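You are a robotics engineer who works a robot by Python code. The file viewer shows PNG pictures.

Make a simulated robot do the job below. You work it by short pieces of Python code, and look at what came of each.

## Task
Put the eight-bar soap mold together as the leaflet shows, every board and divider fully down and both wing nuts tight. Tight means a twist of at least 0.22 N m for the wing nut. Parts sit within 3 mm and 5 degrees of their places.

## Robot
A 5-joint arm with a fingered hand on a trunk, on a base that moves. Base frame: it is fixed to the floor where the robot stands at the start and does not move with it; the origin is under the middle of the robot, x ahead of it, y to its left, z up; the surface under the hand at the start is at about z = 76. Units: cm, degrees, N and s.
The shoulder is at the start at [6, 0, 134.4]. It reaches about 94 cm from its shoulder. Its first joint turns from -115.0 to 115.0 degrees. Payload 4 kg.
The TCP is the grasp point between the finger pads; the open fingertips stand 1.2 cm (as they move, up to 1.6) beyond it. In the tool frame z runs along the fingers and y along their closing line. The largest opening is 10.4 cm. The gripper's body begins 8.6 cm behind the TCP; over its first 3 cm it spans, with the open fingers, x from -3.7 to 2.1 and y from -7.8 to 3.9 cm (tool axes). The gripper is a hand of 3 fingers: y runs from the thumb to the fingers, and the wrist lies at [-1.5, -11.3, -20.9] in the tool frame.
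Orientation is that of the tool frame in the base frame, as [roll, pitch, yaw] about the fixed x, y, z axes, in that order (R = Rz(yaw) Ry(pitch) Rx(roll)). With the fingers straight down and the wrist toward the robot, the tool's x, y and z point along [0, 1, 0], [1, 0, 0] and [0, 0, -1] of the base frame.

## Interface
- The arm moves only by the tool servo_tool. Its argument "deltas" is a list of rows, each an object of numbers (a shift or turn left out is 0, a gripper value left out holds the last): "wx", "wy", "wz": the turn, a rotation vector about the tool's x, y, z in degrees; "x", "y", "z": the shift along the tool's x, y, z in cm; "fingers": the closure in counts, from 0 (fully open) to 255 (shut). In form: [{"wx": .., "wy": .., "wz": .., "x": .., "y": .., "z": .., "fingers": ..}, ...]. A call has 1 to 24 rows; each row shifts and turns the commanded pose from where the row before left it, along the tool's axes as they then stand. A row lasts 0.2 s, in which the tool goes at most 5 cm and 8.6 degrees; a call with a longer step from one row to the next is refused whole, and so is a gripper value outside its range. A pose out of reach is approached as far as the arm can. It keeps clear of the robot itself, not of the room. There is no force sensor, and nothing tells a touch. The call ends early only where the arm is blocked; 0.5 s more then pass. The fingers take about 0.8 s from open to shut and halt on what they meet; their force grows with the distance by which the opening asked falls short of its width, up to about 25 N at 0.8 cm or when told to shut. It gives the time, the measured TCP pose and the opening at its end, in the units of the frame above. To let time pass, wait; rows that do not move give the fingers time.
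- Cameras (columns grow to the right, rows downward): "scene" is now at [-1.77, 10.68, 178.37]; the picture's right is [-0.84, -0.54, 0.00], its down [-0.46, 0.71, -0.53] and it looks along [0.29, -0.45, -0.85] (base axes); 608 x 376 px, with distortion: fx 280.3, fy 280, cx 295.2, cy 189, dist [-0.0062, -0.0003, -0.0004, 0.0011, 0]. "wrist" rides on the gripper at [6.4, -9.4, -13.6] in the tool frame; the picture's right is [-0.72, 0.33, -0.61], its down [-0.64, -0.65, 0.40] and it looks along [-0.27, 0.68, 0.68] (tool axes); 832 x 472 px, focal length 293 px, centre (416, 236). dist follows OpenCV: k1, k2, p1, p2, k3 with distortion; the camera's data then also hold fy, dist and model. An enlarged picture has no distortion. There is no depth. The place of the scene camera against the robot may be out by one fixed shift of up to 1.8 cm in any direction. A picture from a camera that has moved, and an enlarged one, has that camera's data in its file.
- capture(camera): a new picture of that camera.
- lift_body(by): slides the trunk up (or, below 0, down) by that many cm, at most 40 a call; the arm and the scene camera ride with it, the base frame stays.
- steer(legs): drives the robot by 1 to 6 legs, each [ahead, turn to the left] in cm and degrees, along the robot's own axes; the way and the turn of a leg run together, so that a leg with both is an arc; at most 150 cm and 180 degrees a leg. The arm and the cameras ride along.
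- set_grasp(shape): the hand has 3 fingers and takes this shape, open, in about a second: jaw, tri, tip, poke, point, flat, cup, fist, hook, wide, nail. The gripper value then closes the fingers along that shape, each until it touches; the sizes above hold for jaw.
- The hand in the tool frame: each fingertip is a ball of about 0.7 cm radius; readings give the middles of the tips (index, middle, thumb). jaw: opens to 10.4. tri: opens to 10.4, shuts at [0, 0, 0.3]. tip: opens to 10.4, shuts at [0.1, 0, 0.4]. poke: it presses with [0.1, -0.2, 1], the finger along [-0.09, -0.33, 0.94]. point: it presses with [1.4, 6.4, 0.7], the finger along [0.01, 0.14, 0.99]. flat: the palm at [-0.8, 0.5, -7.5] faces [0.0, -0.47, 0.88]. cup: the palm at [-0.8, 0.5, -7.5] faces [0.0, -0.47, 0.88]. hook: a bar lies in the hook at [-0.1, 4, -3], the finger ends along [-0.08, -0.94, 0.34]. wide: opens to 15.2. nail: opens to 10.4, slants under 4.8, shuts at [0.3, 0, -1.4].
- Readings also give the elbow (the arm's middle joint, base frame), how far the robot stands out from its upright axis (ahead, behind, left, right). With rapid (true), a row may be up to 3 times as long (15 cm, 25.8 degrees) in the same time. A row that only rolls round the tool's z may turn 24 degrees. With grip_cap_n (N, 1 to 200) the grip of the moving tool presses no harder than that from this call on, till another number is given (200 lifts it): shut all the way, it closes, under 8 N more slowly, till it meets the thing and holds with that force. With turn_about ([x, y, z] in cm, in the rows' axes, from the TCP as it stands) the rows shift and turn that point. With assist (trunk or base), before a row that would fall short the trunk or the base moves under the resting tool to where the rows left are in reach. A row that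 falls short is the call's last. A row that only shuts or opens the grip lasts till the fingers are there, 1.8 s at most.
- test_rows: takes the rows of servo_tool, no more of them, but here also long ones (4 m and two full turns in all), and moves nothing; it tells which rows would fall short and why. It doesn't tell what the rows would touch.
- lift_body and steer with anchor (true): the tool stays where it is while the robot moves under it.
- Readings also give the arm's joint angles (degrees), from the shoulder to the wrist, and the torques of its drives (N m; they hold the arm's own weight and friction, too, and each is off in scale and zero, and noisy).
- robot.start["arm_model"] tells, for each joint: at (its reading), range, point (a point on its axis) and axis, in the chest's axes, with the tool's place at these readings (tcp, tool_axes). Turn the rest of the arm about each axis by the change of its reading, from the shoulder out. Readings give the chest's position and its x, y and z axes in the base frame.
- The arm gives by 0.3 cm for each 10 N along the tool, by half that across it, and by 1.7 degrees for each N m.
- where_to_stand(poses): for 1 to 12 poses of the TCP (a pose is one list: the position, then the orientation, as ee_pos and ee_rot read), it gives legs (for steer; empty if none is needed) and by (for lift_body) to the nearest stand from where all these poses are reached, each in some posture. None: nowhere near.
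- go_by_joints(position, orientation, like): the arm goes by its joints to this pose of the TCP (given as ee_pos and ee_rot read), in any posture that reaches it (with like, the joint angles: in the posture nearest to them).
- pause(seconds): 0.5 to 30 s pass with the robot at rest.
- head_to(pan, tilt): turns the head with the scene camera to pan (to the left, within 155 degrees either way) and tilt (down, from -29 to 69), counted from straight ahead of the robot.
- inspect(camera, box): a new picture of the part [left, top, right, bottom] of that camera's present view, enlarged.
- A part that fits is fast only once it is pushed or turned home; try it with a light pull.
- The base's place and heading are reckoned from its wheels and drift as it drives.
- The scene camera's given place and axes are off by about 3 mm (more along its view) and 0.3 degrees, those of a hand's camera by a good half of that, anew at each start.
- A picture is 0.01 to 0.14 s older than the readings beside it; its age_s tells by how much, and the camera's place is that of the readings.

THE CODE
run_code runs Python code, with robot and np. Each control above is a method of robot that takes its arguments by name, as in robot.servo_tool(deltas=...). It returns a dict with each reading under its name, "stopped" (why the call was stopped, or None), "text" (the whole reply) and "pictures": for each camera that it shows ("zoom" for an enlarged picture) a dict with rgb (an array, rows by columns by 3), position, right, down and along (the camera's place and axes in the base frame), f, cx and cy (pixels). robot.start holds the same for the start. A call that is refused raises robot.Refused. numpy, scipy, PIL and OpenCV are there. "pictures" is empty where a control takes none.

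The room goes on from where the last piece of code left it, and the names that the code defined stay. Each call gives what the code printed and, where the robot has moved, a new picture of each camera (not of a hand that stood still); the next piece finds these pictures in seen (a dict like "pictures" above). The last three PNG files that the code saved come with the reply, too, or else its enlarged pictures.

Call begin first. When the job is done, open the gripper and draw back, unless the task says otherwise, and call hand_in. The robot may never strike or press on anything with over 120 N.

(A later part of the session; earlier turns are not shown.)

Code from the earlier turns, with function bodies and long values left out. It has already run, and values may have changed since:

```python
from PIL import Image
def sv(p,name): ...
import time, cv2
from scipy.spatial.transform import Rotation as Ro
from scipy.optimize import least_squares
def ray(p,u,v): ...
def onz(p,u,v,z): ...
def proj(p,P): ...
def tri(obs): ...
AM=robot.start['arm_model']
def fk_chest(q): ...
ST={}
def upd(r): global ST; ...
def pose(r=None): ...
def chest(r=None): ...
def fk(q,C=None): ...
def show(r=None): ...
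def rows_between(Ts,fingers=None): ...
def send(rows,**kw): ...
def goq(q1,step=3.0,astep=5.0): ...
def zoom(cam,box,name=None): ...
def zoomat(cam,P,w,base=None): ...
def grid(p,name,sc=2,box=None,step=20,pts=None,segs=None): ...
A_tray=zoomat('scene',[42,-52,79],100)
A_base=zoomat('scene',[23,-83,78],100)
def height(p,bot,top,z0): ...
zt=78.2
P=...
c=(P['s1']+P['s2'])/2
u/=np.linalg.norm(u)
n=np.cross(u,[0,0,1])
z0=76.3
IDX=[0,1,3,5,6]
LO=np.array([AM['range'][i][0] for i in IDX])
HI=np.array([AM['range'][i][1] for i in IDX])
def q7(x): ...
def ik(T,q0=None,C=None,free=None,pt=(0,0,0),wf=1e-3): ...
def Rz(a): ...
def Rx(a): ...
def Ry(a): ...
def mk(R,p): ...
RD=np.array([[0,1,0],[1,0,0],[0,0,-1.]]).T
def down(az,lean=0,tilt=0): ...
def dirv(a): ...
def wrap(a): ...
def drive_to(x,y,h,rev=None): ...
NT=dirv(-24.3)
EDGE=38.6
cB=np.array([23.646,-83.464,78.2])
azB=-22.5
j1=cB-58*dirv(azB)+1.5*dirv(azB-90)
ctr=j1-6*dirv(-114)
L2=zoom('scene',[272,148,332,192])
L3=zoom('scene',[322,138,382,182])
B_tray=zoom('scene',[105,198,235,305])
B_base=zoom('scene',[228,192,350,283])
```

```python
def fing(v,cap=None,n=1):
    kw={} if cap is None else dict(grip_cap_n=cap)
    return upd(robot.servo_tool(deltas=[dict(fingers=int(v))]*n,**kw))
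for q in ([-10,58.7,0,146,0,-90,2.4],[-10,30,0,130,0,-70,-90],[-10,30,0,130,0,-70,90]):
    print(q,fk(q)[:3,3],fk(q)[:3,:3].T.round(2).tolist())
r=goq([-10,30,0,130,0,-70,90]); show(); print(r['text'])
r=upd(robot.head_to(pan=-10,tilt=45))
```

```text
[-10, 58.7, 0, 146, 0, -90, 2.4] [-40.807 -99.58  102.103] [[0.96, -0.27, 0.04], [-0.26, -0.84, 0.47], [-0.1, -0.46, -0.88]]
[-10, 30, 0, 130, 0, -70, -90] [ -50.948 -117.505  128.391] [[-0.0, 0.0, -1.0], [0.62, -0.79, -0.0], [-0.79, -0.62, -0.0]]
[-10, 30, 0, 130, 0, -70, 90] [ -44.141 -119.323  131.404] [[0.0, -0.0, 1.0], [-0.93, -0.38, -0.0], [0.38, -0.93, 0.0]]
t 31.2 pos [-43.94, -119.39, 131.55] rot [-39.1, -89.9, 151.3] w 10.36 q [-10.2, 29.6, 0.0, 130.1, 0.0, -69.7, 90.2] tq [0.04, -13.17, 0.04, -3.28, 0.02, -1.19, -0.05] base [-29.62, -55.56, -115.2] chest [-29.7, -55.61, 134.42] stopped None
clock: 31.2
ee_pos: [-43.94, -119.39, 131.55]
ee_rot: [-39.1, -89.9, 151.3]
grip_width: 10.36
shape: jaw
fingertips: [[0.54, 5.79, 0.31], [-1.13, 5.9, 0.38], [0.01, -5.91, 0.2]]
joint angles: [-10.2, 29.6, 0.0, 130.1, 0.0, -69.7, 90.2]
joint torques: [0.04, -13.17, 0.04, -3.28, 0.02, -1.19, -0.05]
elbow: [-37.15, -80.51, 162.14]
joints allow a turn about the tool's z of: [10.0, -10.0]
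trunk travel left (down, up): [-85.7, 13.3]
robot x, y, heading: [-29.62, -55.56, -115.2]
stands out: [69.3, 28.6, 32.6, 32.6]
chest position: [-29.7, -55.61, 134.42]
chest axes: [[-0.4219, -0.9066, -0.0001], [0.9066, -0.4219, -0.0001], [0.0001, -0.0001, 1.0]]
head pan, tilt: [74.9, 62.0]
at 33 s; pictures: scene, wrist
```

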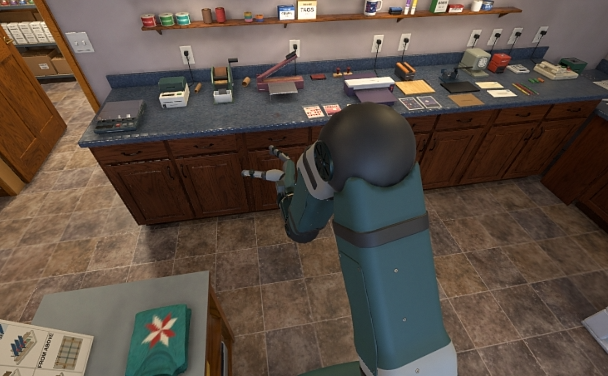

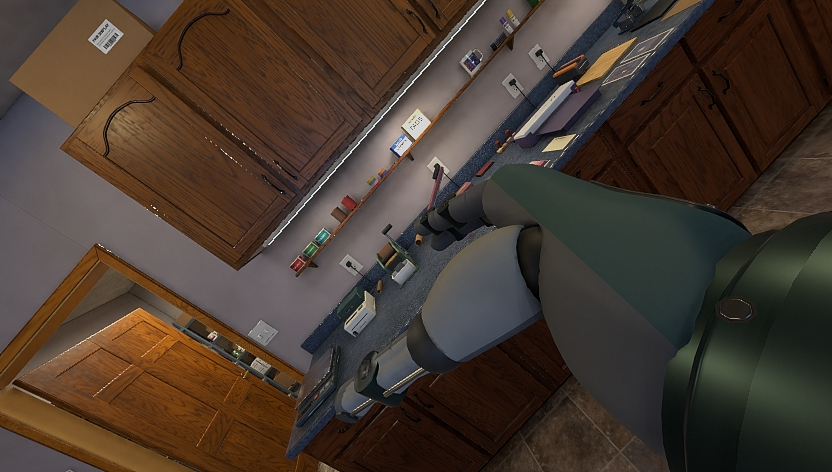

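```python
r=goq([-30,50,0,70,0,-104,90]); show()
T=pose(); cam=robot.capture(camera='scene')['pictures']['scene']['position']; d=T[:3,3]-cam; print(T[:3,:3].T@d/np.linalg.norm(d))
pan=np.degrees(np.arctan2(d[1],d[0]))-ST['robot x, y, heading'][2]; upd(robot.head_to(pan=float(wrap(pan)),tilt=20))
def tp(T,P): return np.atleast_2d(P)@T[:3,:3].T+T[:3,3]
def profile(label):
    T=pose(); p=zoomat('scene',tp(T,[0,0,-4])[0],120)
    # resample onto tool y-z plane
    s=20; ys=np.arange(-10,10,1/s); zs=np.arange(-15,4,1/s); Y,Z=np.meshgrid(ys,zs)
    uv=proj(p,tp(T,np.stack([0*Y.ravel(),Y.ravel(),Z.ravel()],1))).reshape(len(zs),len(ys),2).astype(np.float32)
    im=cv2.remap(p['rgb'],uv[...,0],uv[...,1],cv2.INTER_CUBIC)
    im=(255*(im/255.)**.7).astype(np.uint8)
    for y in range(-10,10):
        for z in range(-15,4): cv2.circle(im,(int((y+10)*s),int((z+15)*s)),2 if (y==0 and z==0) else 1,(255,0,0) if (y==0 or z==0) else (255,255,0),-1)
    cv2.putText(im,label+' w=%.2f'%ST['grip_width'],(5,15),cv2.FONT_HERSHEY_SIMPLEX,.5,(255,255,255),1)
    print(label,ST['grip_width'],ST['fingertips'])
    return im
ims=[]
for v in [0,128,190,220,255]:
    fing(v); ims.append(profile('jaw %d'%v))
upd(robot.set_grasp(shape='tri')); fing(220); ims.append(profile('tri 220'))
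Image.fromarray(np.vstack([np.hstack(ims[:3]),np.hstack(ims[3:])])).save('prof.png')
```

```text
t 37.0 pos [-22.78, -126.55, 161.7] rot [37.1, -16.0, 94.7] w 10.36 q [-30.1, 50.2, 0.0, 69.9, 0.0, -104.1, 89.7] tq [-0.46, -19.65, 0.46, -5.87, 0.04, -0.32, 0.05] base [-29.62, -55.56, -115.2] chest [-29.69, -55.6, 134.42] stopped None
[-0.985  0.125 -0.117]
jaw 0 10.36 [[0.54, 5.79, 0.31], [-1.13, 5.9, 0.38], [0.01, -5.91, 0.2]]
jaw 128 5.03 [[0.54, 3.28, 0.36], [-1.1, 3.14, 0.39], [-0.03, -3.34, 0.29]]
jaw 190 2.35 [[0.63, 1.77, 0.4], [-1.13, 1.86, 0.39], [-0.03, -1.83, 0.24]]
jaw 220 1.2 [[0.55, 1.35, 0.39], [-1.16, 1.4, 0.45], [0.03, -1.42, 0.29]]
jaw 255 0.01 [[0.72, 0.26, 0.42], [-1.09, 0.26, 0.32], [-0.09, -0.21, 0.25]]
tri 220 1.31 [[0.78, 1.35, 0.39], [-0.93, 1.29, 0.37], [-0.02, -1.39, 0.36]]
at 47 s; pictures: scene, wrist, prof.png
```

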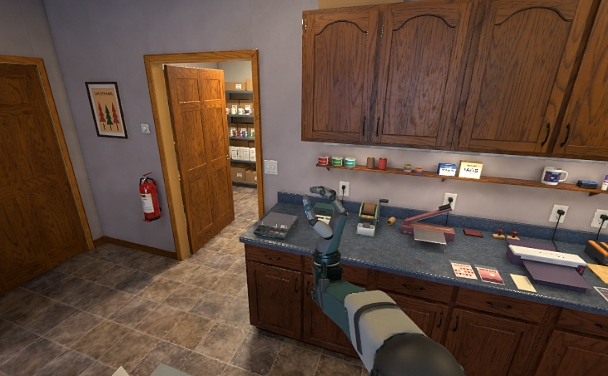

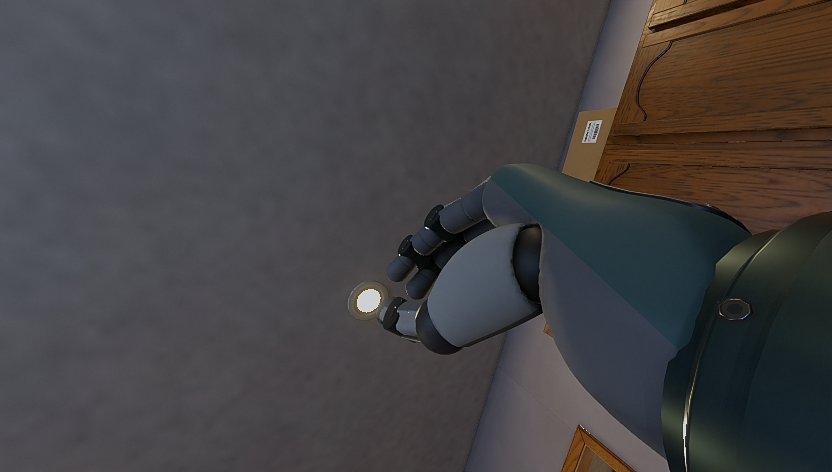

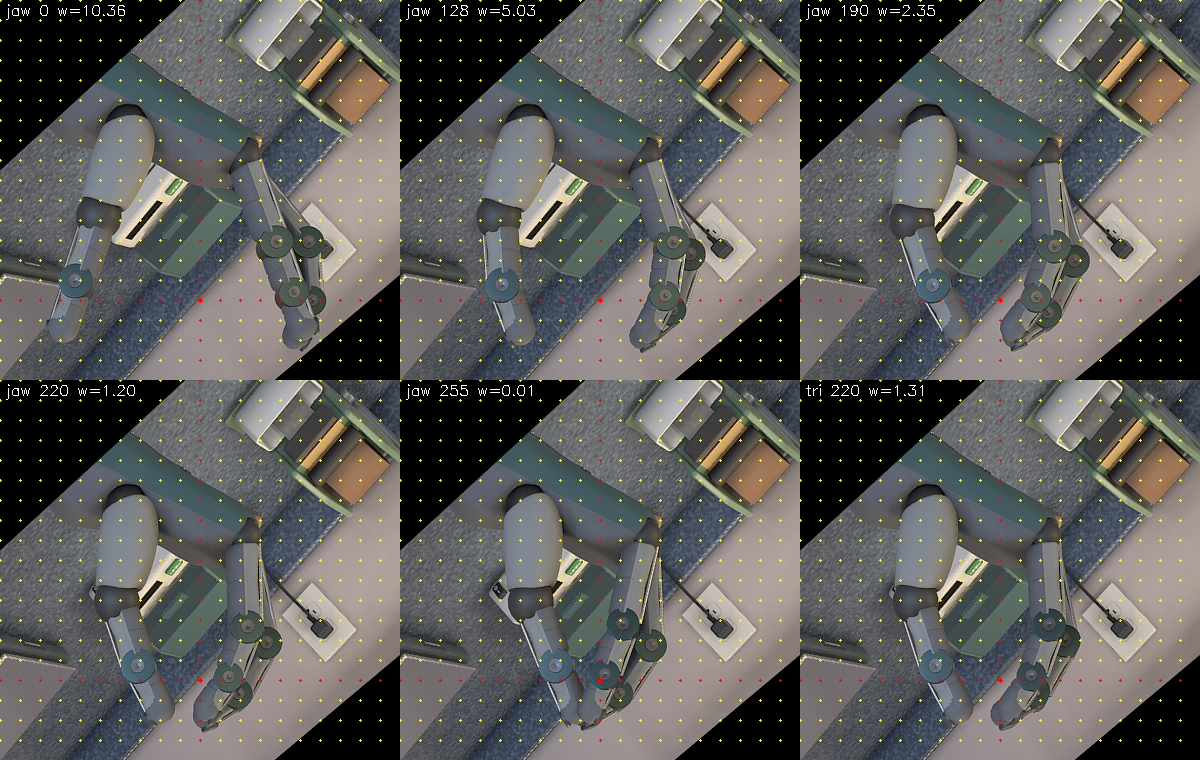

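```python
ims=[]
for sh,vs in [('tip',[190,255]),('nail',[150,215]),('poke',[0]),('point',[0])]:
    upd(robot.set_grasp(shape=sh))
    for v in vs:
        if v: fing(v)
        ims.append(profile('%s %d'%(sh,v)))
Image.fromarray(np.vstack([np.hstack(ims[:3]),np.hstack(ims[3:])])).save('prof.png')
upd(robot.set_grasp(shape='jaw')); fing(215)
```

```text
tip 190 2.64 [[0.16, 1.91, 0.38], [-0.93, -0.42, -4.65], [0.04, -2.2, 0.3]]
tip 255 0.0 [[0.17, 0.35, 0.34], [-0.93, -0.42, -4.65], [-0.03, -0.72, 0.21]]
nail 150 4.28 [[0.1, 2.78, -1.33], [-0.93, -0.42, -4.65], [0.15, -2.97, -1.46]]
nail 215 1.63 [[0.3, 1.49, -1.49], [-0.93, -0.42, -4.65], [0.28, -1.63, -1.49]]
poke 0 0.02 [[0.19, 0.62, 0.52], [-1.01, -0.45, -4.44], [1.08, 0.27, -3.86]]
point 0 0.02 [[1.32, 5.97, 0.24], [-1.06, -0.63, -5.39], [1.79, 3.33, -2.7]]
at 61 s; pictures: scene, wrist, prof.png
```

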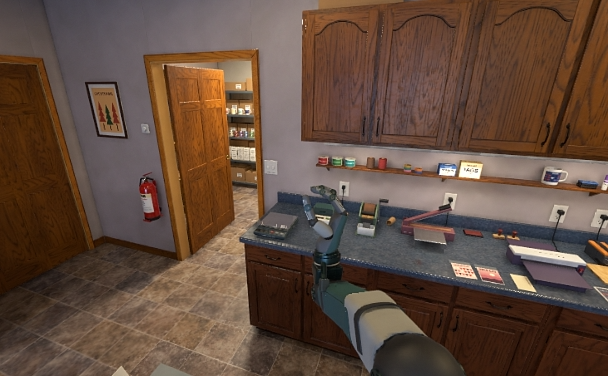

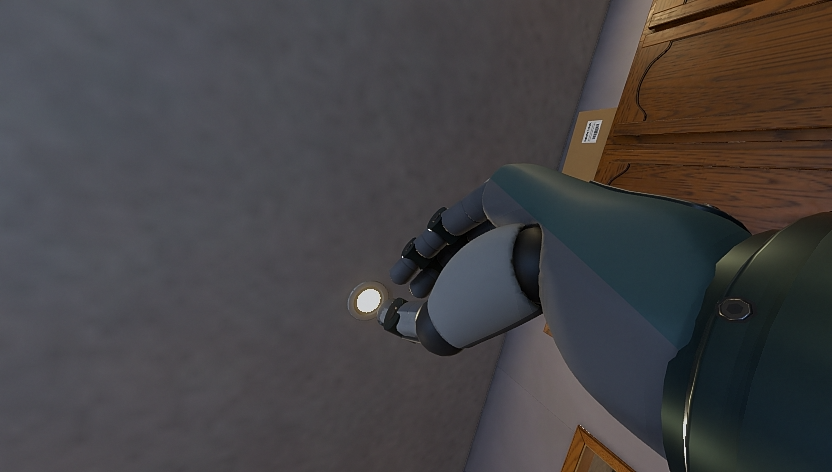

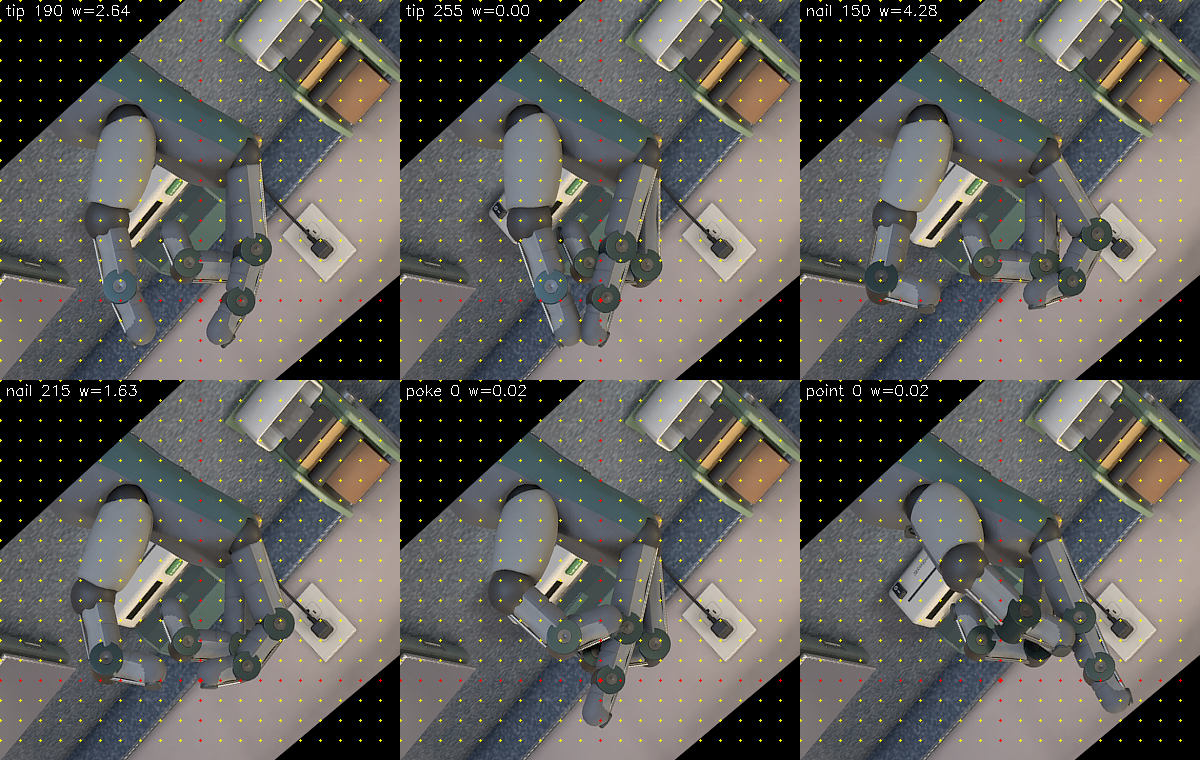

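```python
from scipy.spatial.transform import Slerp
r=goq([-30,40,0,120,0,-20,0]); show()
T=mk(down(azB),cB+[0,0,25]); q,e,eo=ik(T,q0=[-90,40,0,120,0,-20,0],free=[0,0,1]); print(q,e,eo)
T=mk(down(azB),cB+[0,0,5]); q2,e,eo=ik(T,q0=[-90,40,0,120,0,-20,0],free=[0,0,1]); print(q2,e,eo)
qs=np.array(ST['joint angles'])
for s in np.linspace(0,1,6): print(fk(qs+(q-qs)*s)[:3,3])
```

```text
t 68.4 pos [-26.17, -113.49, 105.61] rot [177.1, 0.2, 4.9] w 1.59 q [-29.8, 39.9, 0.0, 120.1, 0.0, -20.0, -0.2] tq [-0.4, -15.95, -0.02, -3.43, 0.04, -0.72, 0.11] base [-29.62, -55.56, -115.2] chest [-29.69, -55.6, 134.42] stopped None
[-91.647  50.032   0.    101.055   0.     -8.094  -0.008] 8.501681944340949e-10 [-0.     0.    -0.804]
[-91.646  80.083   0.     81.484   0.    -18.574  -0.008] 8.512119449040727e-10 [-0.     0.    -0.805]
[ -26.281 -113.429  105.713]
[ -14.721 -112.465  105.2  ]
[  -3.344 -108.867  104.692]
[   7.235 -102.682  104.189]
[ 16.415 -94.103 103.691]
[ 23.646 -83.464 103.2  ]
at 68 s; pictures: scene, wrist
```

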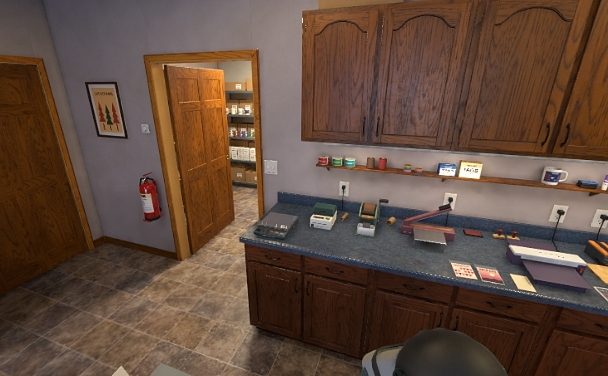

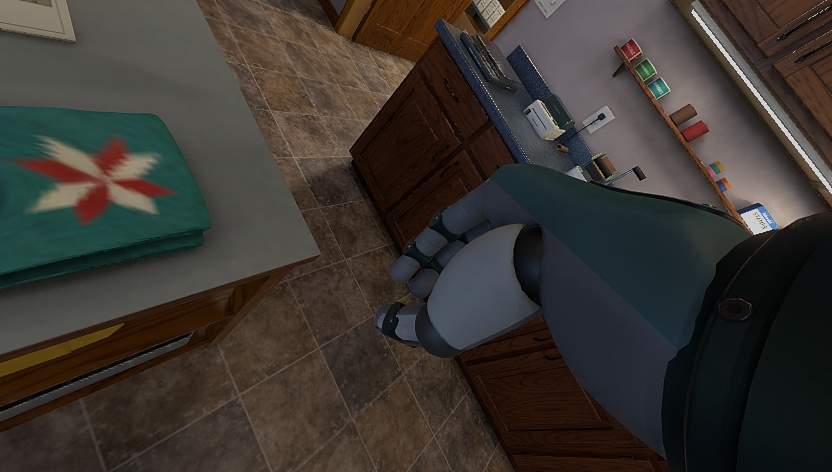

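```python
r=goq(q); show()
r=upd(robot.lift_body(by=-10)); show(); print(r['text'])
upd(robot.head_to(pan=80,tilt=60))
```

```text
t 73.8 pos [23.58, -83.22, 103.28] rot [179.9, 0.1, 66.8] w 1.59 q [-91.8, 49.6, 0.0, 101.5, 0.0, -8.3, 0.0] tq [-0.72, -18.04, 0.05, -3.58, -0.01, -0.78, 0.12] base [-29.62, -55.56, -115.2] chest [-29.67, -55.61, 134.42] stopped None
t 75.6 pos [23.55, -83.48, 93.44] rot [179.8, 0.1, 66.8] w 1.59 q [-91.8, 49.6, 0.0, 101.5, 0.0, -8.3, 0.0] tq [-0.43, -17.39, 0.38, -4.1, 0.0, -0.64, 0.11] base [-29.62, -55.56, -115.2] chest [-29.72, -55.52, 124.42] stopped None
clock: 75.6
ee_pos: [23.55, -83.48, 93.44]
ee_rot: [179.8, 0.1, 66.8]
grip_width: 1.59
shape: jaw
fingertips: [[0.63, 1.44, 0.39], [-1.11, 1.48, 0.36], [-0.04, -1.57, 0.3]]
joint angles: [-91.8, 49.6, 0.0, 101.5, 0.0, -8.3, 0.0]
joint torques: [-0.43, -17.39, 0.38, -4.1, 0.0, -0.64, 0.11]
elbow: [-6.24, -71.9, 143.72]
trunk travel left (down, up): [-75.7, 23.3]
robot x, y, heading: [-29.62, -55.56, -115.2]
stands out: [28.6, 28.6, 65.5, 32.6]
chest position: [-29.72, -55.52, 124.42]
chest axes: [[-0.4219, -0.9066, 0.0001], [0.9066, -0.4219, -0.0002], [0.0002, 0.0, 1.0]]
head pan, tilt: [19.6, 20.0]
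at 77 s; pictures: scene, wrist
```

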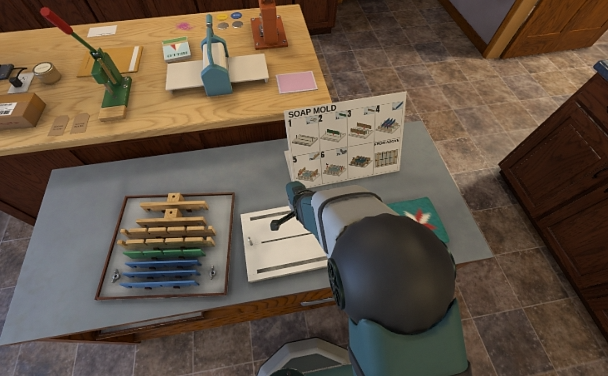

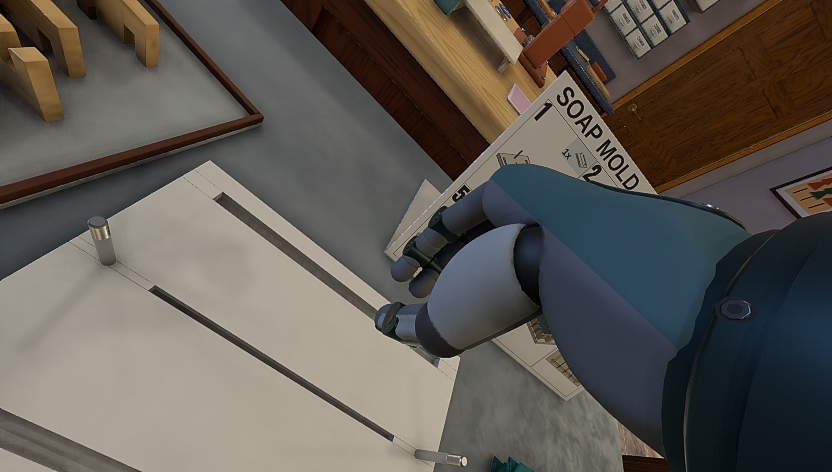

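```python
def mosaic(n=3,cam='wrist',skip=((2,1),(2,2))):
    W,H=(832,472)
    tiles=[]
    for j in range(n):
        for i in range(n):
            if n==3 and (i,j) in skip: continue
            tiles.append(zoom(cam,[i*W/n,j*H/n,(i+1)*W/n,(j+1)*H/n]))
    return tiles
t0=time.time(); tl=mosaic(); print(time.time()-t0)
for p in tl: print(p['f'],p['cx'],p['cy'],p['rgb'].shape,p['position'],p['right'],p['age_s'])
print(seen['wrist']['f'],seen['wrist']['position'],repr(seen['wrist']['right'].tolist()))
Image.fromarray(np.vstack([tl[3]['rgb'],zoom('wrist',[400,410,540,472])['rgb']])).save('m.png')
```

```text
15.91262173652649
877.9 1248.2 708.1 (472, 832, 3) [ 17.62 -73.61 106.8 ] [ 0.015 -0.789  0.615] 0.094
877.5 416.0 707.8 (472, 832, 3) [ 17.62 -73.61 106.8 ] [ 0.015 -0.789  0.615] 0.094
877.9 -416.2 708.1 (472, 832, 3) [ 17.62 -73.61 106.8 ] [ 0.015 -0.789  0.615] 0.094
877.4 1247.5 236.0 (472, 832, 3) [ 17.62 -73.61 106.8 ] [ 0.015 -0.789  0.615] 0.094
877.4 416.0 236.0 (472, 832, 3) [ 17.62 -73.61 106.8 ] [ 0.015 -0.789  0.615] 0.094
877.9 1248.2 -236.1 (472, 832, 3) [ 17.62 -73.61 106.8 ] [ 0.015 -0.789  0.615] 0.094
877.5 416.0 -235.8 (472, 832, 3) [ 17.62 -73.61 106.8 ] [ 0.015 -0.789  0.615] 0.094
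292.6 [ 17.62 -73.61 106.8 ] [0.0151, -0.7887, 0.6146]
at 77 s; pictures: m.png
```

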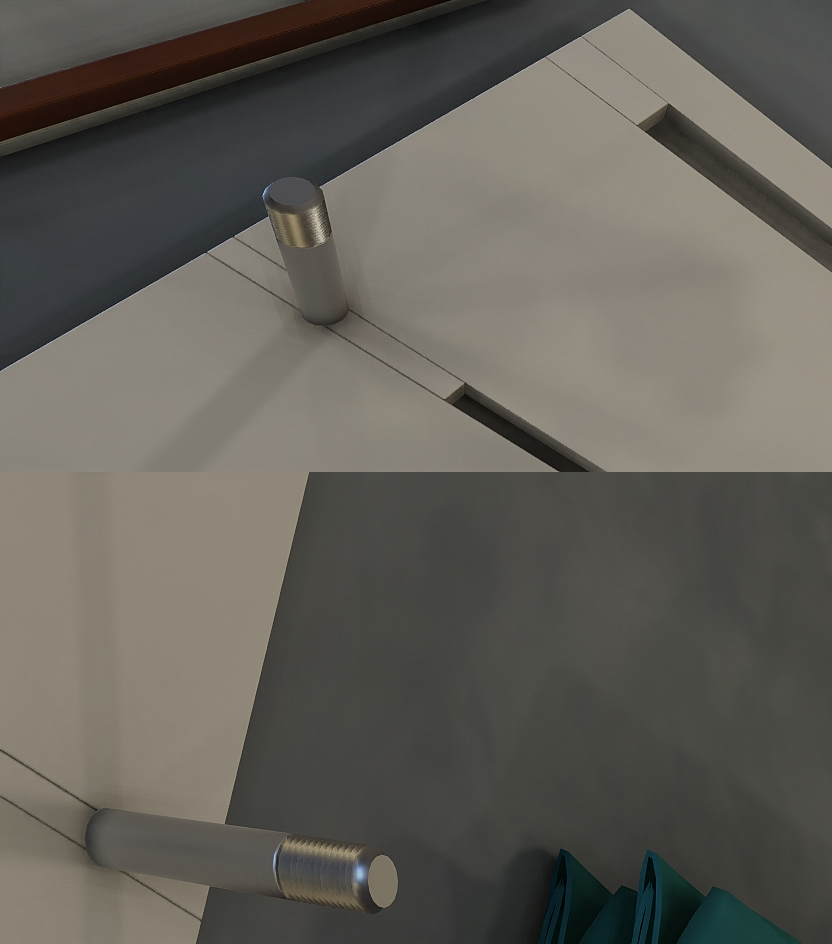

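```python
lib=r'''
import numpy as np, cv2
from scipy.spatial.transform import Rotation as Ro
from scipy.optimize import least_squares
from scipy import ndimage as ndi
from PIL import Image
def rect(x0,x1,y0,y1,z): 
    P=[(x0,y0,z),(x1,y0,z),(x1,y1,z),(x0,y1,z)]; return [(P[i],P[(i+1)%4]) for i in range(4)]
def boxedges(x0,x1,y0,y1,z0,z1):
    return rect(x0,x1,y0,y1,z0)+rect(x0,x1,y0,y1,z1)+[((x,y,z0),(x,y,z1)) for x in (x0,x1) for y in (y0,y1)]
def prism(poly,t):
    S=[]
    for i,(x,z) in enumerate(poly):
        x2,z2=poly[(i+1)%len(poly)]
        for y in (-t/2,t/2): S.append(((x,y,z),(x2,y,z2)))
        S.append(((x,-t/2,z),(x,t/2,z)))
    return S
def board(L,H,t,slots,top):
    # slots: (x,w,depth,chamfer x,chamfer z)
    poly=[(L/2,H),(L/2,0),(-L/2,0),(-L/2,H)]; B=[]; xl=-L/2
    for x,w,d,c,cz in slots:
        a,b=x-w/2,x+w/2
        poly+= [(a-c,H),(a,H-cz),(a,H-d),(b,H-d),(b,H-cz),(b+c,H)] if c else [(a,H),(a,H-d),(b,H-d),(b,H)]
        B.append([(xl,-t/2,0),(a,t/2,H)]); B.append([(a-.1,-t/2,0),(b+.1,t/2,H-d)]); xl=b
    B.append([(xl,-t/2,0),(L/2,t/2,H)]); B=np.array(B,float)
    if not top:
        poly=[(x,H-z) for x,z in poly]; z=H-B[:,::-1,2]; B[:,:,2]=z
    return prism(poly,t),B.tolist()
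def cyl(x,y,r,z0,z1,cam):
    d=np.array([cam[0]-x,cam[1]-y]); D=np.linalg.norm(d); d=d/D; n=np.array([-d[1],d[0]]); s=min(r/D,1); c=np.sqrt(1-s*s)
    return [((x+r*(s*d[0]+k*c*n[0]),y+r*(s*d[1]+k*c*n[1]),z0),(x+r*(s*d[0]+k*c*n[0]),y+r*(s*d[1]+k*c*n[1]),z1)) for k in (-1,1)]
def circ(x,y,r,z,n=12):
    a=np.linspace(0,2*np.pi,n+1); r=r*2/(1+np.cos(np.pi/n)); P=[(x+r*np.cos(t),y+r*np.sin(t),z) for t in a]; return list(zip(P[:-1],P[1:]))
def model(kind,D,cam):
    if kind=='base':
        a,b,h=D['bL']/2,D['bW']/2,D['bH']
        S=boxedges(-a,a,-b,b,-h,0); B=[[(-a,-b,-h),(a,b,0)]]
        for y,w,l in ((-D['gy'],D['gw'],D['gl']),(D['gy'],D['gw'],D['gl']),(0,D['cw'],D['cl'])): S+=rect(-l/2,l/2,y-w/2,y+w/2,0)
        for x in (-D['sx'],D['sx']):
            S+=cyl(x,0,D['sr'],.3,D['sh']-.4,cam)+circ(x,0,D['str'],D['sh']); B.append([(x-.28,-.28,0),(x+.28,.28,D['sh']-.1)])
    elif kind=='green':
        S,B=board(D['GL'],D['GH'],D['Gt'],[(k*D['p'],D['Gw'],D['Gd'],D['Gc'],D['Gcz']) for k in (-1,0,1)],True)
    elif kind=='side':
        e=[(k*D['Sx'],D['Sw2'],D['Sd2'],D['Sc2'],D['Scz2']) for k in (-1,1)]
        S,B=board(D['SL'],D['SH'],D['St'],e[:1]+[(k*D['p'],D['Sw'],D['Sd'],D['Sc'],D['Scz']) for k in (-1,0,1)]+e[1:],True)
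    elif kind=='blue':
        e=[(k*D['Bx'],D['Bw2'],D['Bd2'],D['Bc2'],D['Bcz2']) for k in (-1,1)]
        S,B=board(D['BL'],D['BH'],D['Gt'],e[:1]+[(0,D['Bw'],D['Bd'],D['Bc'],D['Bcz'])]+e[1:],False)
    elif kind=='end':
        t=D['Et']
        S,B=board(D['EL'],D['EH'],t,[(k*D['Ex'],D['Ew'],D['Ed'],D['Ec'],D['Ecz']) for k in (-1,1)],False)
        w=D['Lw']/2; S+=boxedges(-w,w,t/2,t/2+D['Ll'],D['Lz0'],D['Lz'])+circ(0,D['Ly'],D['Lr'],D['Lz']); B.append([(-w,t/2-.1,D['Lz0']),(w,t/2+D['Ll'],D['Lz'])])
    else:
        S,B=EXTRA[kind](D,cam)
    return np.array(S,float),np.array(B,float)
EXTRA={}
def mk(R,p):
    T=np.eye(4); T[:3,:3]=R; T[:3,3]=p; return T
inv=np.linalg.inv
def tp(T,P): return np.atleast_2d(P)@T[:3,:3].T+T[:3,3]
def se(v): return mk(Ro.from_rotvec(np.array(v[3:6],float),degrees=True).as_matrix(),v[:3])
def unse(T): return np.r_[T[:3,3],Ro.from_matrix(T[:3,:3]).as_rotvec(degrees=True)]
def camT(p):
    R=np.array([p['right'],p['down'],p['along']]).T; U,_,V=np.linalg.svd(R); return mk(U@V,p['position'])
def pix(p,Pc):
    z=np.maximum(Pc[:,2],1e-3); return np.stack([Pc[:,0]/z*p['f']+p['cx']-.5,Pc[:,1]/z*p['f']+p['cy']-.5],1)
HANDPOLY=np.array([(832,200),(745,215),(700,195),(600,172),(515,155),(480,175),(432,200),(395,235),(380,265),(368,310),(372,335),(410,357),(455,366),(535,325),(570,385),(655,455),(660,472),(832,472)],np.int32)
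HANDMASK=np.zeros((472,832),np.uint8); cv2.fillPoly(HANDMASK,[HANDPOLY],1)
def visible(Pw,cam,objs,D,eps=.03):
    ok=np.ones(len(Pw),bool)
    for o in objs:
        Ti=inv(o['T']); P=tp(Ti,Pw); c=tp(Ti,cam)[0]; _,B=model(o['kind'],D,c)
        d=c-P; d[np.abs(d)<1e-9]=1e-9
        for lo,hi in B:
            t1=(lo+eps-P)/d; t2=(hi-eps-P)/d
            tn=np.minimum(t1,t2).max(1); tf=np.maximum(t1,t2).min(1)
            ok&=~((tn<tf)&(tf>0)&(tn<1))
    return ok
def samples(v,o,objs,D,ds=.25,Tc=None):
    Tc=v['Tc'] if Tc is None else Tc
    cam=Tc[:3,3]; S,_=model(o['kind'],D,tp(inv(o['T']),cam)[0])
    I=[];tt=[]
    for i,(a,b) in enumerate(S):
        l=np.linalg.norm(b-a); n=int(np.clip(l/ds,3 if l>.3 else 1,max(14,l/(3*ds))))
        if l<.08: continue
        I+=[i]*n; m=min(.3,.1/l); tt+=list(m+(1-2*m)*(np.arange(n)+.5)/n)
    I=np.array(I);tt=np.array(tt); Po=S[I,0]+(S[I,1]-S[I,0])*tt[:,None]; do=S[I,1]-S[I,0]; do/=np.linalg.norm(do,axis=1)[:,None]
    Pw=tp(o['T'],Po); ok=visible(Pw,cam,objs,D); Pc=tp(inv(Tc),Pw); ok&=Pc[:,2]>2
    if v.get('cam','wrist')=='wrist':
        uv=pix(dict(f=292.6,cx=416,cy=236),Pc).round().astype(int); ins=(uv[:,0]>=0)&(uv[:,0]<832)&(uv[:,1]>=0)&(uv[:,1]<472); ok&=ins
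        M=v.get('mask',HANDMASK); ok[ins]&=M[uv[ins,1],uv[ins,0]]==0
    return I[ok],tt[ok],Po[ok],do[ok]
def prep(p):
    if 'lg' not in p: p['lg']=np.sqrt(cv2.GaussianBlur(p['rgb'].astype(np.float32),(0,0),.6))*12
    return p['lg']
def measure(v,o,objs,D,R,thr=1.2):
    I,tt,Po,do=samples(v,o,objs,D); M=inv(v['Tc'])@o['T']; out=[]
    if not len(I): return out
    Pc=tp(M,Po); Pc2=tp(M,Po+.01*do)
    for p in v['tiles']:
        uv=pix(p,Pc); tg=pix(p,Pc2)-uv; ln=np.linalg.norm(tg,axis=1); tg/=ln[:,None]+1e-12; n=np.stack([-tg[:,1],tg[:,0]],1)
        H,W=p['rgb'].shape[:2]; m=R+3; k=(uv[:,0]>m)&(uv[:,0]<W-m)&(uv[:,1]>m)&(uv[:,1]<H-m)&(ln>.002*p['f']/Pc[:,2])
        if not k.any(): continue
        s=np.arange(-R-1,R+1.01,.5); a=np.array([-2,-1,0,1,2.])
        G=(uv[k][:,None,None]+s[None,:,None,None]*n[k][:,None,None]+a[None,None,:,None]*tg[k][:,None,None]).astype(np.float32)
        pr=cv2.remap(prep(p),G[...,0].reshape(k.sum(),-1),G[...,1].reshape(k.sum(),-1),cv2.INTER_LINEAR).reshape(k.sum(),len(s),5,3).mean(2)
        g=np.linalg.norm(ndi.gaussian_filter1d(pr,1.5,axis=1,order=1,mode='nearest'),axis=2)*2
        pk=np.zeros_like(g); pk[:,1:-1]=np.where((g[:,1:-1]>=g[:,:-2])&(g[:,1:-1]>g[:,2:])&(g[:,1:-1]>thr),g[:,1:-1],0)
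        j=(pk**.7*np.exp(-.5*(s/(.7*R))**2)).argmax(1); r=np.arange(len(j)); good=pk[r,j]>0; j=np.clip(j,1,len(s)-2)
        off=s[j]+.5*np.clip(.5*(g[r,j-1]-g[r,j+1])/(g[r,j-1]-2*g[r,j]+g[r,j+1]-1e-9),-1,1)
        if good.any(): out.append(dict(v=v,o=o,p=p,I=I[k][good],t=tt[k][good],uv=(uv[k]+off[:,None]*n[k])[good],n=n[k][good],w=np.clip(g[r,j]/5,.3,1)[good],ntot=int(k.sum())))
    return out
def fit(views,fo,objs,D,Rs=(8,5,3,3),dims=(),oprior=(2,2,2,5,5,5),vprior=None,verbose=True,group=False,fixpose=False):
    """fo: objects measured (poses free); group: they move as one rigid body; vprior: per-view camera freedom"""
    for R in Rs:
        Ms=[m for v in views for o in fo for m in measure(v,o,objs,D,R)]
        if R==Rs[0] and 'T0' not in locals(): T0=[o['T'].copy() for o in fo]; V0=[v.get('Tn',v['Tc']).copy() for v in views]; D0=dict(D); x=None
        no=0 if fixpose else (1 if group else len(fo)); nv=len(views) if vprior is not None else 0
        if x is None:
            x=np.zeros(6*no+6*nv+len(dims))
            for i in range(nv): x[6*no+6*i:6*no+6*i+6]=unse(inv(V0[i])@views[i]['Tc'])
        def apply(x):
            if no:
                for i,o in enumerate(fo):
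                    o['T']=T0[0]@se(x[:6])@inv(T0[0])@T0[i] if group else T0[i]@se(x[6*i:6*i+6])
            for i in range(nv): views[i]['Tc']=V0[i]@se(x[6*no+6*i:6*no+6*i+6])
            for i,k in enumerate(dims): D[k]=D0[k]+x[6*no+6*nv+i]
        def edge():
            rr=[]; cache={}
            for m in Ms:
                key=(id(m['v']),id(m['o']))
                if key not in cache:
                    M=inv(m['v']['Tc'])@m['o']['T']; S,_=model(m['o']['kind'],D,inv(M)[:3,3]); cache[key]=tp(M,S.reshape(-1,3)).reshape(-1,2,3)
                S=cache[key]; P=S[m['I'],0]+(S[m['I'],1]-S[m['I'],0])*m['t'][:,None]
                rr.append(((pix(m['p'],P)-m['uv'])*m['n']).sum(1))
            return np.concatenate(rr)
        w0=np.concatenate([m['w'] for m in Ms])
        sg=np.r_[np.concatenate([np.array(fo[i].get('prior',oprior),float) for i in range(no)]) if no else [],np.tile(vprior,nv) if nv else [],np.full(len(dims),.3)]
        for it in range(4):
            apply(x); e=edge()
            if it%2==0:
                J=np.zeros((len(e),len(x)))
                for i in range(len(x)):
                    y=x.copy(); y[i]+=1e-4; apply(y); J[:,i]=(edge()-e)/1e-4
            c=max(.7,R/(2+it)*.7); w=w0/(1+(e/c)**2)/4
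            A=J.T@(J*w[:,None])+np.diag(1/sg**2); x=x-np.linalg.solve(A,J.T@(w*e)+x/sg**2)
        apply(x); e=edge()
    sd=np.sqrt(np.diag(inv(A))); k=0; st={}
    for m in Ms:
        m['e']=e[k:k+len(m['I'])]; k+=len(m['I']); s=st.setdefault(m['o']['name'],[0,0,[]]); s[0]+=m['ntot']; s[1]+=int((np.abs(m['e'])<1.2).sum()); s[2]+=list(m['e'])
    if verbose:
        for n,s in st.items(): print('  fit',n,'inl %d/%d'%(s[1],s[0]),'med %.2f'%np.median(np.abs(s[2])))
        for i in range(no): print('  d',fo[i]['name'],np.round(x[6*i:6*i+6],3),'sd',np.round(sd[6*i:6*i+6],3))
        if dims: print('  dims',{k:(round(float(D[k]),3),round(float(sd[6*no+6*nv+i]),3)) for i,k in enumerate(dims)})
    return Ms
def coarse(v,fo,objs,D,ranges,sig=1.0,tiles=None,pivot=None):
    """grid search of a rigid shift of fo (in the frame pivot or of fo[0]); ranges: 6 arrays"""
    Tp=fo[0]['T'].copy() if pivot is None else pivot; P=[];Q=[]
    for o in fo:
        I,tt,Po,do=samples(v,o,objs,D,.35); M=inv(Tp)@o['T']; P.append(tp(M,Po)); Q.append(tp(M,Po+.01*do))
    P=np.vstack(P);Q=np.vstack(Q); tiles=tiles or [v['full']]; Gs=[]
    for p in tiles:
        im=prep(p); gx=cv2.Sobel(im,cv2.CV_32F,1,0)/8; gy=cv2.Sobel(im,cv2.CV_32F,0,1)/8
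        a=(gx*gx).sum(2);b=(gx*gy).sum(2);c=(gy*gy).sum(2); m=np.sqrt(a+c)+1e-6; w=np.minimum(m,5)/m**2
        Gs.append(cv2.GaussianBlur(np.dstack([(a-c)*w,2*b*w]),(0,0),sig))
    C=inv(v['Tc'])@Tp; X=np.stack(np.meshgrid(*[np.atleast_1d(r) for r in ranges],indexing='ij'),-1).reshape(-1,6).astype(float)
    Rm=C[:3,:3]@Ro.from_rotvec(X[:,3:],degrees=True).as_matrix(); tm=X[:,:3]@C[:3,:3].T+C[:3,3]; sc=np.zeros(len(X))
    for p,G in zip(tiles,Gs):
        tg=pix(p,tp(C,Q))-pix(p,tp(C,P)); an=2*np.arctan2(tg[:,0],-tg[:,1]); cs=np.stack([np.cos(an),np.sin(an)],1)
        for k in range(0,len(X),2000):
            Pc=np.einsum('kij,nj->kni',Rm[k:k+2000],P)+tm[k:k+2000,None]; uv=pix(p,Pc.reshape(-1,3)).reshape(len(Pc),-1,2).astype(np.float32)
            sc[k:k+2000]+=(cv2.remap(G,uv[...,0],uv[...,1],cv2.INTER_LINEAR)*cs).sum(2).mean(1)
    b=X[sc.argmax()]
    for o in fo: o['T']=Tp@se(b)@inv(Tp)@o['T']
    print('  coarse',np.round(b,2),'score %.2f'%sc.max())
    return b
def overlay(v,p,fo,objs,D,sc=1,gam=.75,box=None):
    im=(255*(p['rgb']/255.)**gam).astype(np.uint8); x0=y0=0
    if box is not None: x0,y0,x1,y1=[int(b) for b in box]; im=im[y0:y1,x0:x1]
    im=cv2.resize(np.ascontiguousarray(im),None,fx=sc,fy=sc,interpolation=cv2.INTER_CUBIC)
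    for o in fo:
        I,tt,Po,do=samples(v,o,objs,D,.12)
        if not len(I): continue
        for u,w in pix(p,tp(inv(v['Tc'])@o['T'],Po)):
            if abs(u)<4000 and abs(w)<4000: cv2.circle(im,(int(((u-x0+.5)*sc-.5)*16),int(((w-y0+.5)*sc-.5)*16)),12,o.get('col',(255,0,0)),-1,cv2.LINE_AA,4)
    return im
def stitch(v,z=3):
    im=cv2.resize(v['full']['rgb'],None,fx=z,fy=z,interpolation=cv2.INTER_CUBIC); f=292.6*z
    for p in v['tiles']:
        s=f/p['f']; A=np.array([[s,0,416*z-.5-s*(p['cx']-.5)],[0,s,236*z-.5-s*(p['cy']-.5)]])
        w=cv2.warpAffine(p['rgb'],A,(832*z,472*z),flags=cv2.INTER_LINEAR,borderMode=cv2.BORDER_REPLICATE); m=cv2.warpAffine(np.ones(p['rgb'].shape[:2],np.uint8),A,(832*z,472*z),flags=cv2.INTER_NEAREST)>0
        im[m]=w[m]
    return dict(rgb=im,f=f,cx=416*z,cy=236*z)
'''
open('vlib.py','w').write(lib); exec(lib)
D=dict(bL=36,bW=23.4,bH=2.2,gy=9.25,gw=1.15,gl=29.9,cw=.5,cl=24.55,sx=15.5,sr=.4,sh=6.5,str=.28,
 GL=24.4,GH=6,Gt=.4,p=6.1,Gw=.5,Gd=2,Gc=.25,Gcz=.25,SL=29.8,SH=6,St=1.0,Sx=12.8,Sw2=1.15,Sd2=2,Sc2=.25,Scz2=.25,Sw=.5,Sd=2,Sc=.25,Scz=.25,
 BL=22.4,BH=5,Bx=9.25,Bw2=1.15,Bd2=3,Bc2=0,Bcz2=0,Bw=.5,Bd=3,Bc=0,Bcz=0,EL=22.4,EH=5,Et=1.0,Ex=9.25,Ew=1.15,Ed=3,Ec=0,Ecz=0,Lw=3.8,Ll=3.6,Lz0=0,Lz=4.6,Ly=2.6,Lr=.5)
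XC=np.eye(4)
def view(tiles=True,skip=((2,1),(2,2))):
    full=robot.capture(camera='wrist')['pictures']['wrist']
    v=dict(full=full,cam='wrist',Traw=camT(full),Tt=pose(),q=list(ST['joint angles']),tips=np.array(ST['fingertips']))
    v['tiles']=mosaic(skip=skip) if tiles is True else (tiles or [full])
    v['Tc']=v['Traw']@XC; v['Tn']=v['Tc'].copy(); return v
def save(im,name): Image.fromarray(im).save(name)
base=dict(name='base',kind='base',T=mk(Rz(azB-90),cB))
v0=view(tl); print(unse(inv(v0['Tt'])@v0['Traw']))
ar=np.arange
coarse(v0,[base],[base],D,[ar(-3,3.1,.3),ar(-3,3.1,.3),ar(-2,2.1,.4),0,0,ar(-1.5,1.6,.5)],sig=1.5)
fit([v0],[base],[base],D,Rs=(12,8,5,3))
print(unse(base['T']))
save(overlay(v0,stitch(v0),[base],[base],D,sc=.6),'o.png')
```

```text
[  6.568  -9.22  -13.608 -38.799  47.994 134.415]
  coarse [-0.3 -3.  -0.4  0.   0.   0.5] score 1.73
  fit base inl 84/275 med 1.61
  d base [-0.033 -0.151  0.419 -1.077 -0.75  -0.411] sd [0.018 0.011 0.033 0.131 0.134 0.058]
[  20.861  -81.952   78.219   -1.445    0.559 -112.406]
at 77 s; pictures: o.png
```

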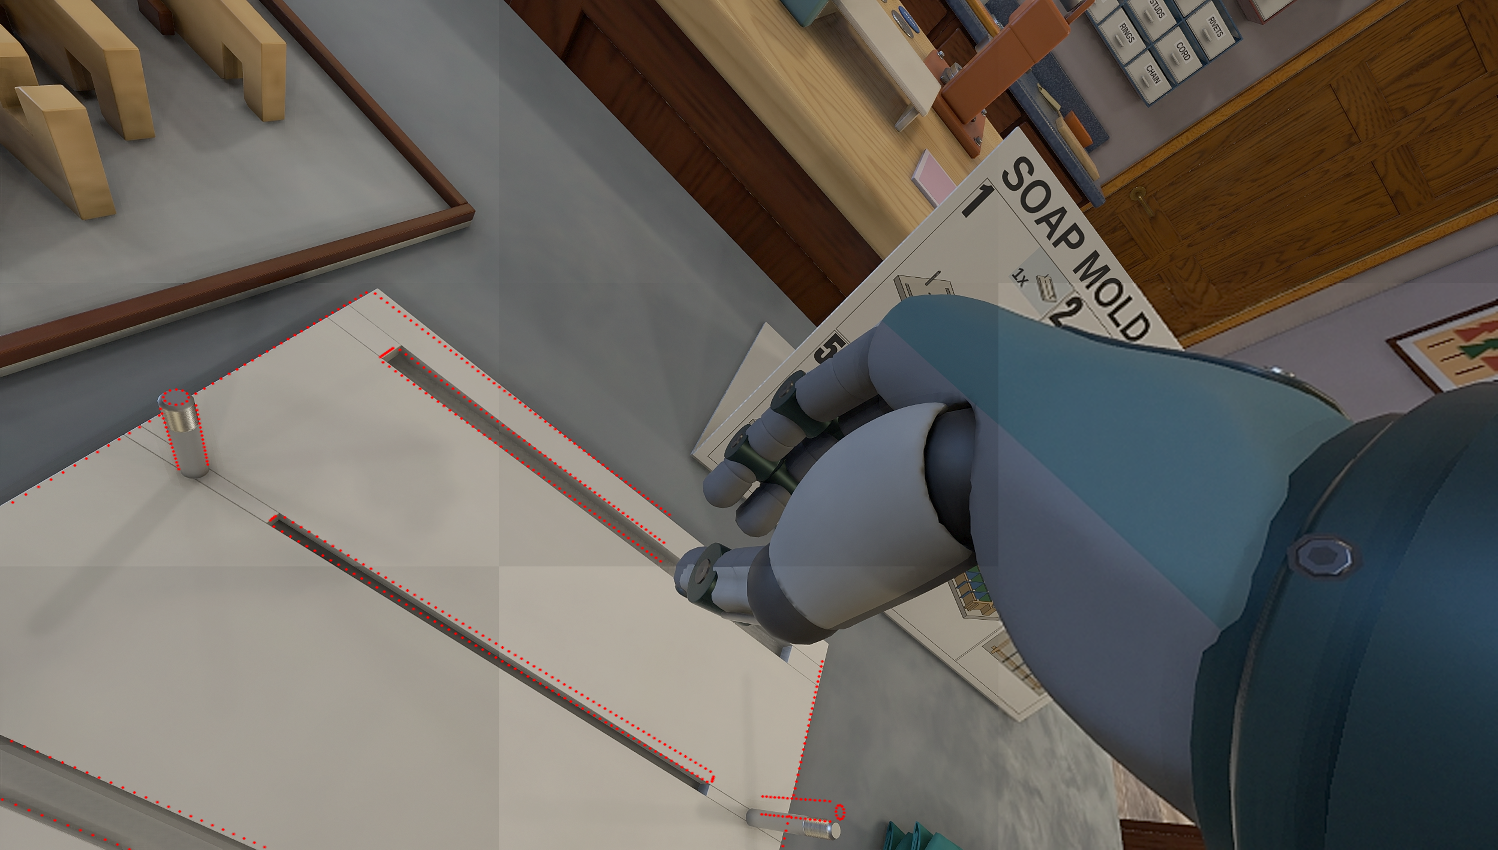

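```python
base['T']=mk(Rz(azB-90),cB)
coarse(v0,[base],[base],D,[ar(-2,2.1,.25),ar(-5,-1,.25),ar(-1.5,1.6,.3),0,0,ar(-2,2.1,.4)],sig=1.2)
fit([v0],[base],[base],D,Rs=(12,8,5,3))
print(unse(base['T']))
fit([v0],[base],[base],D,Rs=(5,3,3),dims=['bL','bW','gy','gw','gl','cw','cl','sr','sh','str'])
save(overlay(v0,stitch(v0),[base],[base],D,sc=.9,box=[0,400,1500,1416]),'o.png')
```

```text
coarse [-0.25 -3.5   0.    0.    0.   -1.2 ] score 2.76
  fit base inl 185/279 med 0.94
  d base [-0.088  0.078 -0.001  0.174 -0.235  0.058] sd [0.014 0.006 0.017 0.083 0.088 0.037]
[  20.615  -81.844   78.199   -0.121   -0.325 -113.642]
  fit base inl 272/282 med 0.04
  d base [ 0.016 -0.022  0.06  -0.257  0.123  0.057] sd [0.015 0.009 0.052 0.101 0.115 0.037]
  dims {'bL': (35.953, 0.054), 'bW': (23.428, 0.056), 'gy': (9.244, 0.019), 'gw': (1.274, 0.012), 'gl': (29.865, 0.059), 'cw': (0.565, 0.012), 'cl': (24.507, 0.056), 'sr': (0.396, 0.005), 'sh': (6.488, 0.053), 'str': (0.306, 0.01)}
at 77 s; pictures: o.png
```

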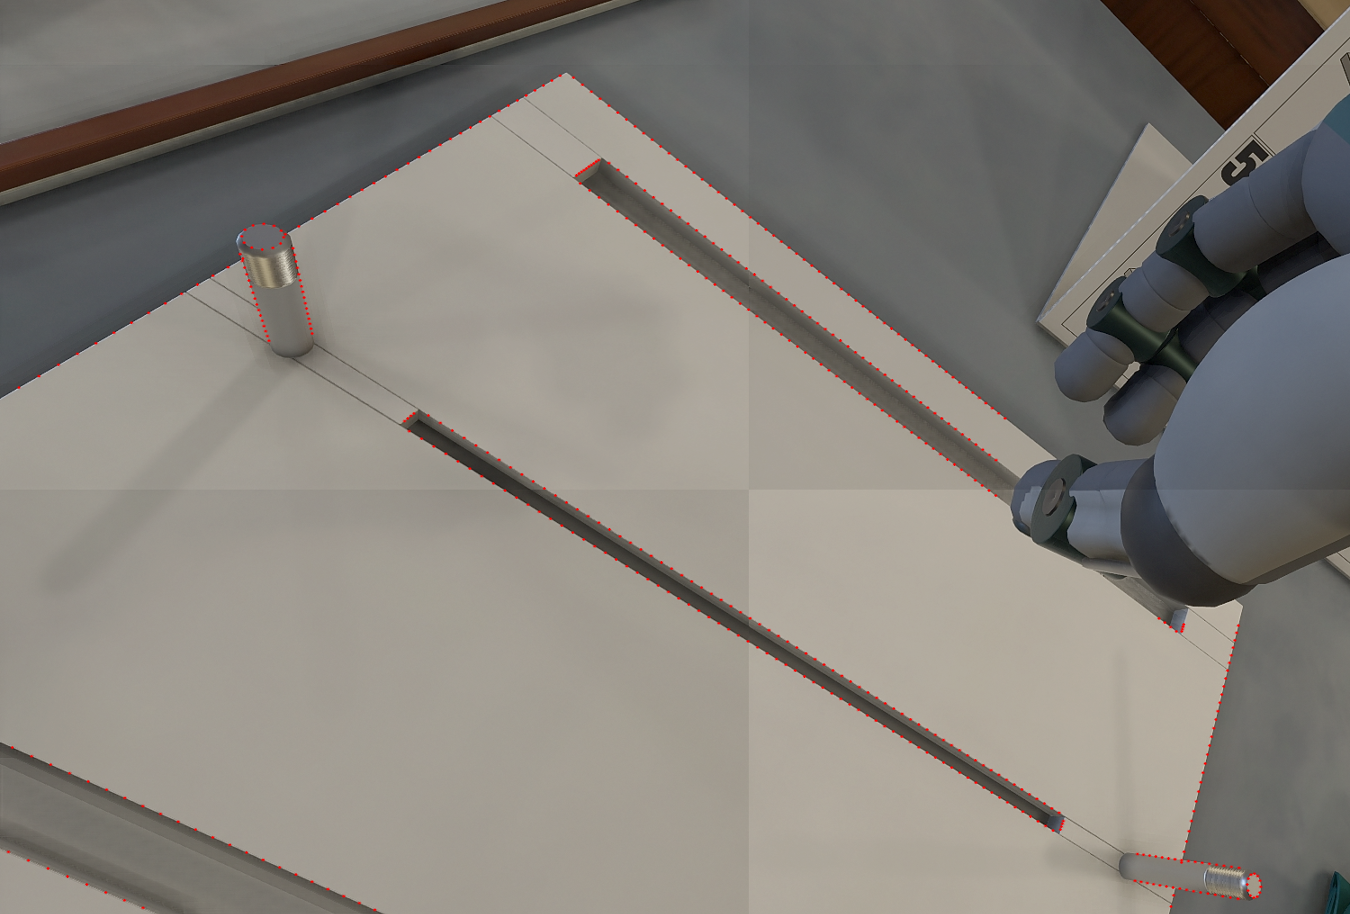

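```python
def path(T1,free=(0,0,1),step=2.5,astep=5,pt=(0,0,0)):
    q=np.array(ST['joint angles'],float); F0=fk(q); M=pose()
    E=inv(M)@F0                       # model minus measured
    T1m=T1@E; ptv=np.append(pt,1.)
    p0=(F0@ptv)[:3]; p1=(T1m@ptv)[:3]
    ang=np.degrees(Ro.from_matrix(F0[:3,:3].T@T1m[:3,:3]).magnitude())
    n=int(max(1,np.ceil(np.linalg.norm(p1-p0)/step),np.ceil(ang/astep)))
    sl=Slerp([0,1],Ro.from_matrix([F0[:3,:3],T1m[:3,:3]])); Ts=[F0]; qs=[q]
    for s in np.arange(1,n+1)/n:
        R=sl(s).as_matrix(); T=mk(R,p0+(p1-p0)*s-R@np.array(pt,float)); q,e,eo=ik(T,q0=q,free=free,pt=pt)
        if e>.05: raise Exception('unreachable %s %s'%(e,q))
        Ts.append(fk(q)); qs.append(q)
    return Ts,qs,eo
def moveT(T1,free=(0,0,1),step=2.5,astep=5,pt=(0,0,0),corr=0,**kw):
    for k in range(1+corr):
        Ts,qs,eo=path(T1,free,step,astep,pt); r=send(rows_between(Ts),**kw)
        err=tp(pose(),pt)[0]-tp(T1,pt)[0]
        if r['stopped'] or np.linalg.norm(err)<.05: break
    print('  move err',err.round(2),'ori',Ro.from_matrix(pose()[:3,:3]@T1[:3,:3].T).as_rotvec(degrees=True).round(2),'q',np.array(ST['joint angles'])[IDX])
    return r
def bp(x,y,z): return tp(base['T'],[x,y,z])[0]
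def azof(o): return np.degrees(np.arctan2(o['T'][1,1],o['T'][0,1]))
cal=[v0]
def calview():
    v=view(skip=((2,1),(2,2),(2,0))); o=dict(base); o['T']=base['T'].copy()
    coarse(v,[o],[o],D,[ar(-.8,.81,.2),ar(-.8,.81,.2),ar(-.8,.81,.2),0,0,0],sig=1.)
    fit([v],[o],[o],D,Rs=(8,5,3)); v['Tb']=o['T'].copy(); print('  rel',unse(inv(base['T'])@o['T'])); cal.append(v)
v0['Tb']=base['T'].copy()
a=azof(base)
for (x,y,z,lean,tilt) in [(0,-8,12,0,0),(0,0,10,0,0),(4,-3,16,25,0),(-2,-3,14,-25,0),(0,-4,14,0,25)]:
    moveT(mk(down(a,lean,tilt),bp(x,y,z))); calview()
```

```text
move err [0.26 0.09 0.14] ori [0.22 0.01 0.59] q [-92.2  45.7 123.  -25.6   0.4]
  coarse [-0. -0. -0.  0.  0.  0.] score 4.19
  fit base inl 378/382 med 0.11
  d base [-0.025  0.002 -0.031 -0.088 -0.013  0.054] sd [0.008 0.005 0.011 0.058 0.058 0.028]
  rel [-0.025  0.002 -0.031 -0.088 -0.013  0.054]
  move err [-0.16  0.01  0.  ] ori [ 0.05 -0.13  0.39] q [-91.9  54.1 105.9 -17.    0.1]
  coarse [-0. -0. -0.  0.  0.  0.] score 3.88
  fit base inl 293/299 med 0.07
  d base [ 0.034 -0.018  0.069  0.085  0.051 -0.01 ] sd [0.007 0.004 0.009 0.056 0.045 0.026]
  rel [ 0.034 -0.018  0.069  0.085  0.051 -0.01 ]
Traceback (most recent call last):
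  File "code18", line 32, in <module>
    moveT(mk(down(a,lean,tilt),bp(x,y,z))); calview()
    ~~~~~^^^^^^^^^^^^^^^^^^^^^^^^^^^^^^^^^
  File "code18", line 17, in moveT
    Ts,qs,eo=path(T1,free,step,astep,pt); r=send(rows_between(Ts),**kw)
                                            ~~~~^^^^^^^^^^^^^^^^^^^^^^^
  File "code5", line 28, in send
    r=upd(robot.servo_tool(deltas=rows[i:i+24],**kw))
          ~~~~~~~~~~~~~~~~^^^^^^^^^^^^^^^^^^^^^^^^^^
Refused: row 1 steps farther than a row can; nothing moved
at 80 s; pictures: scene, wrist, 114_zoom.png, 115_zoom.png, 116_zoom.png
```

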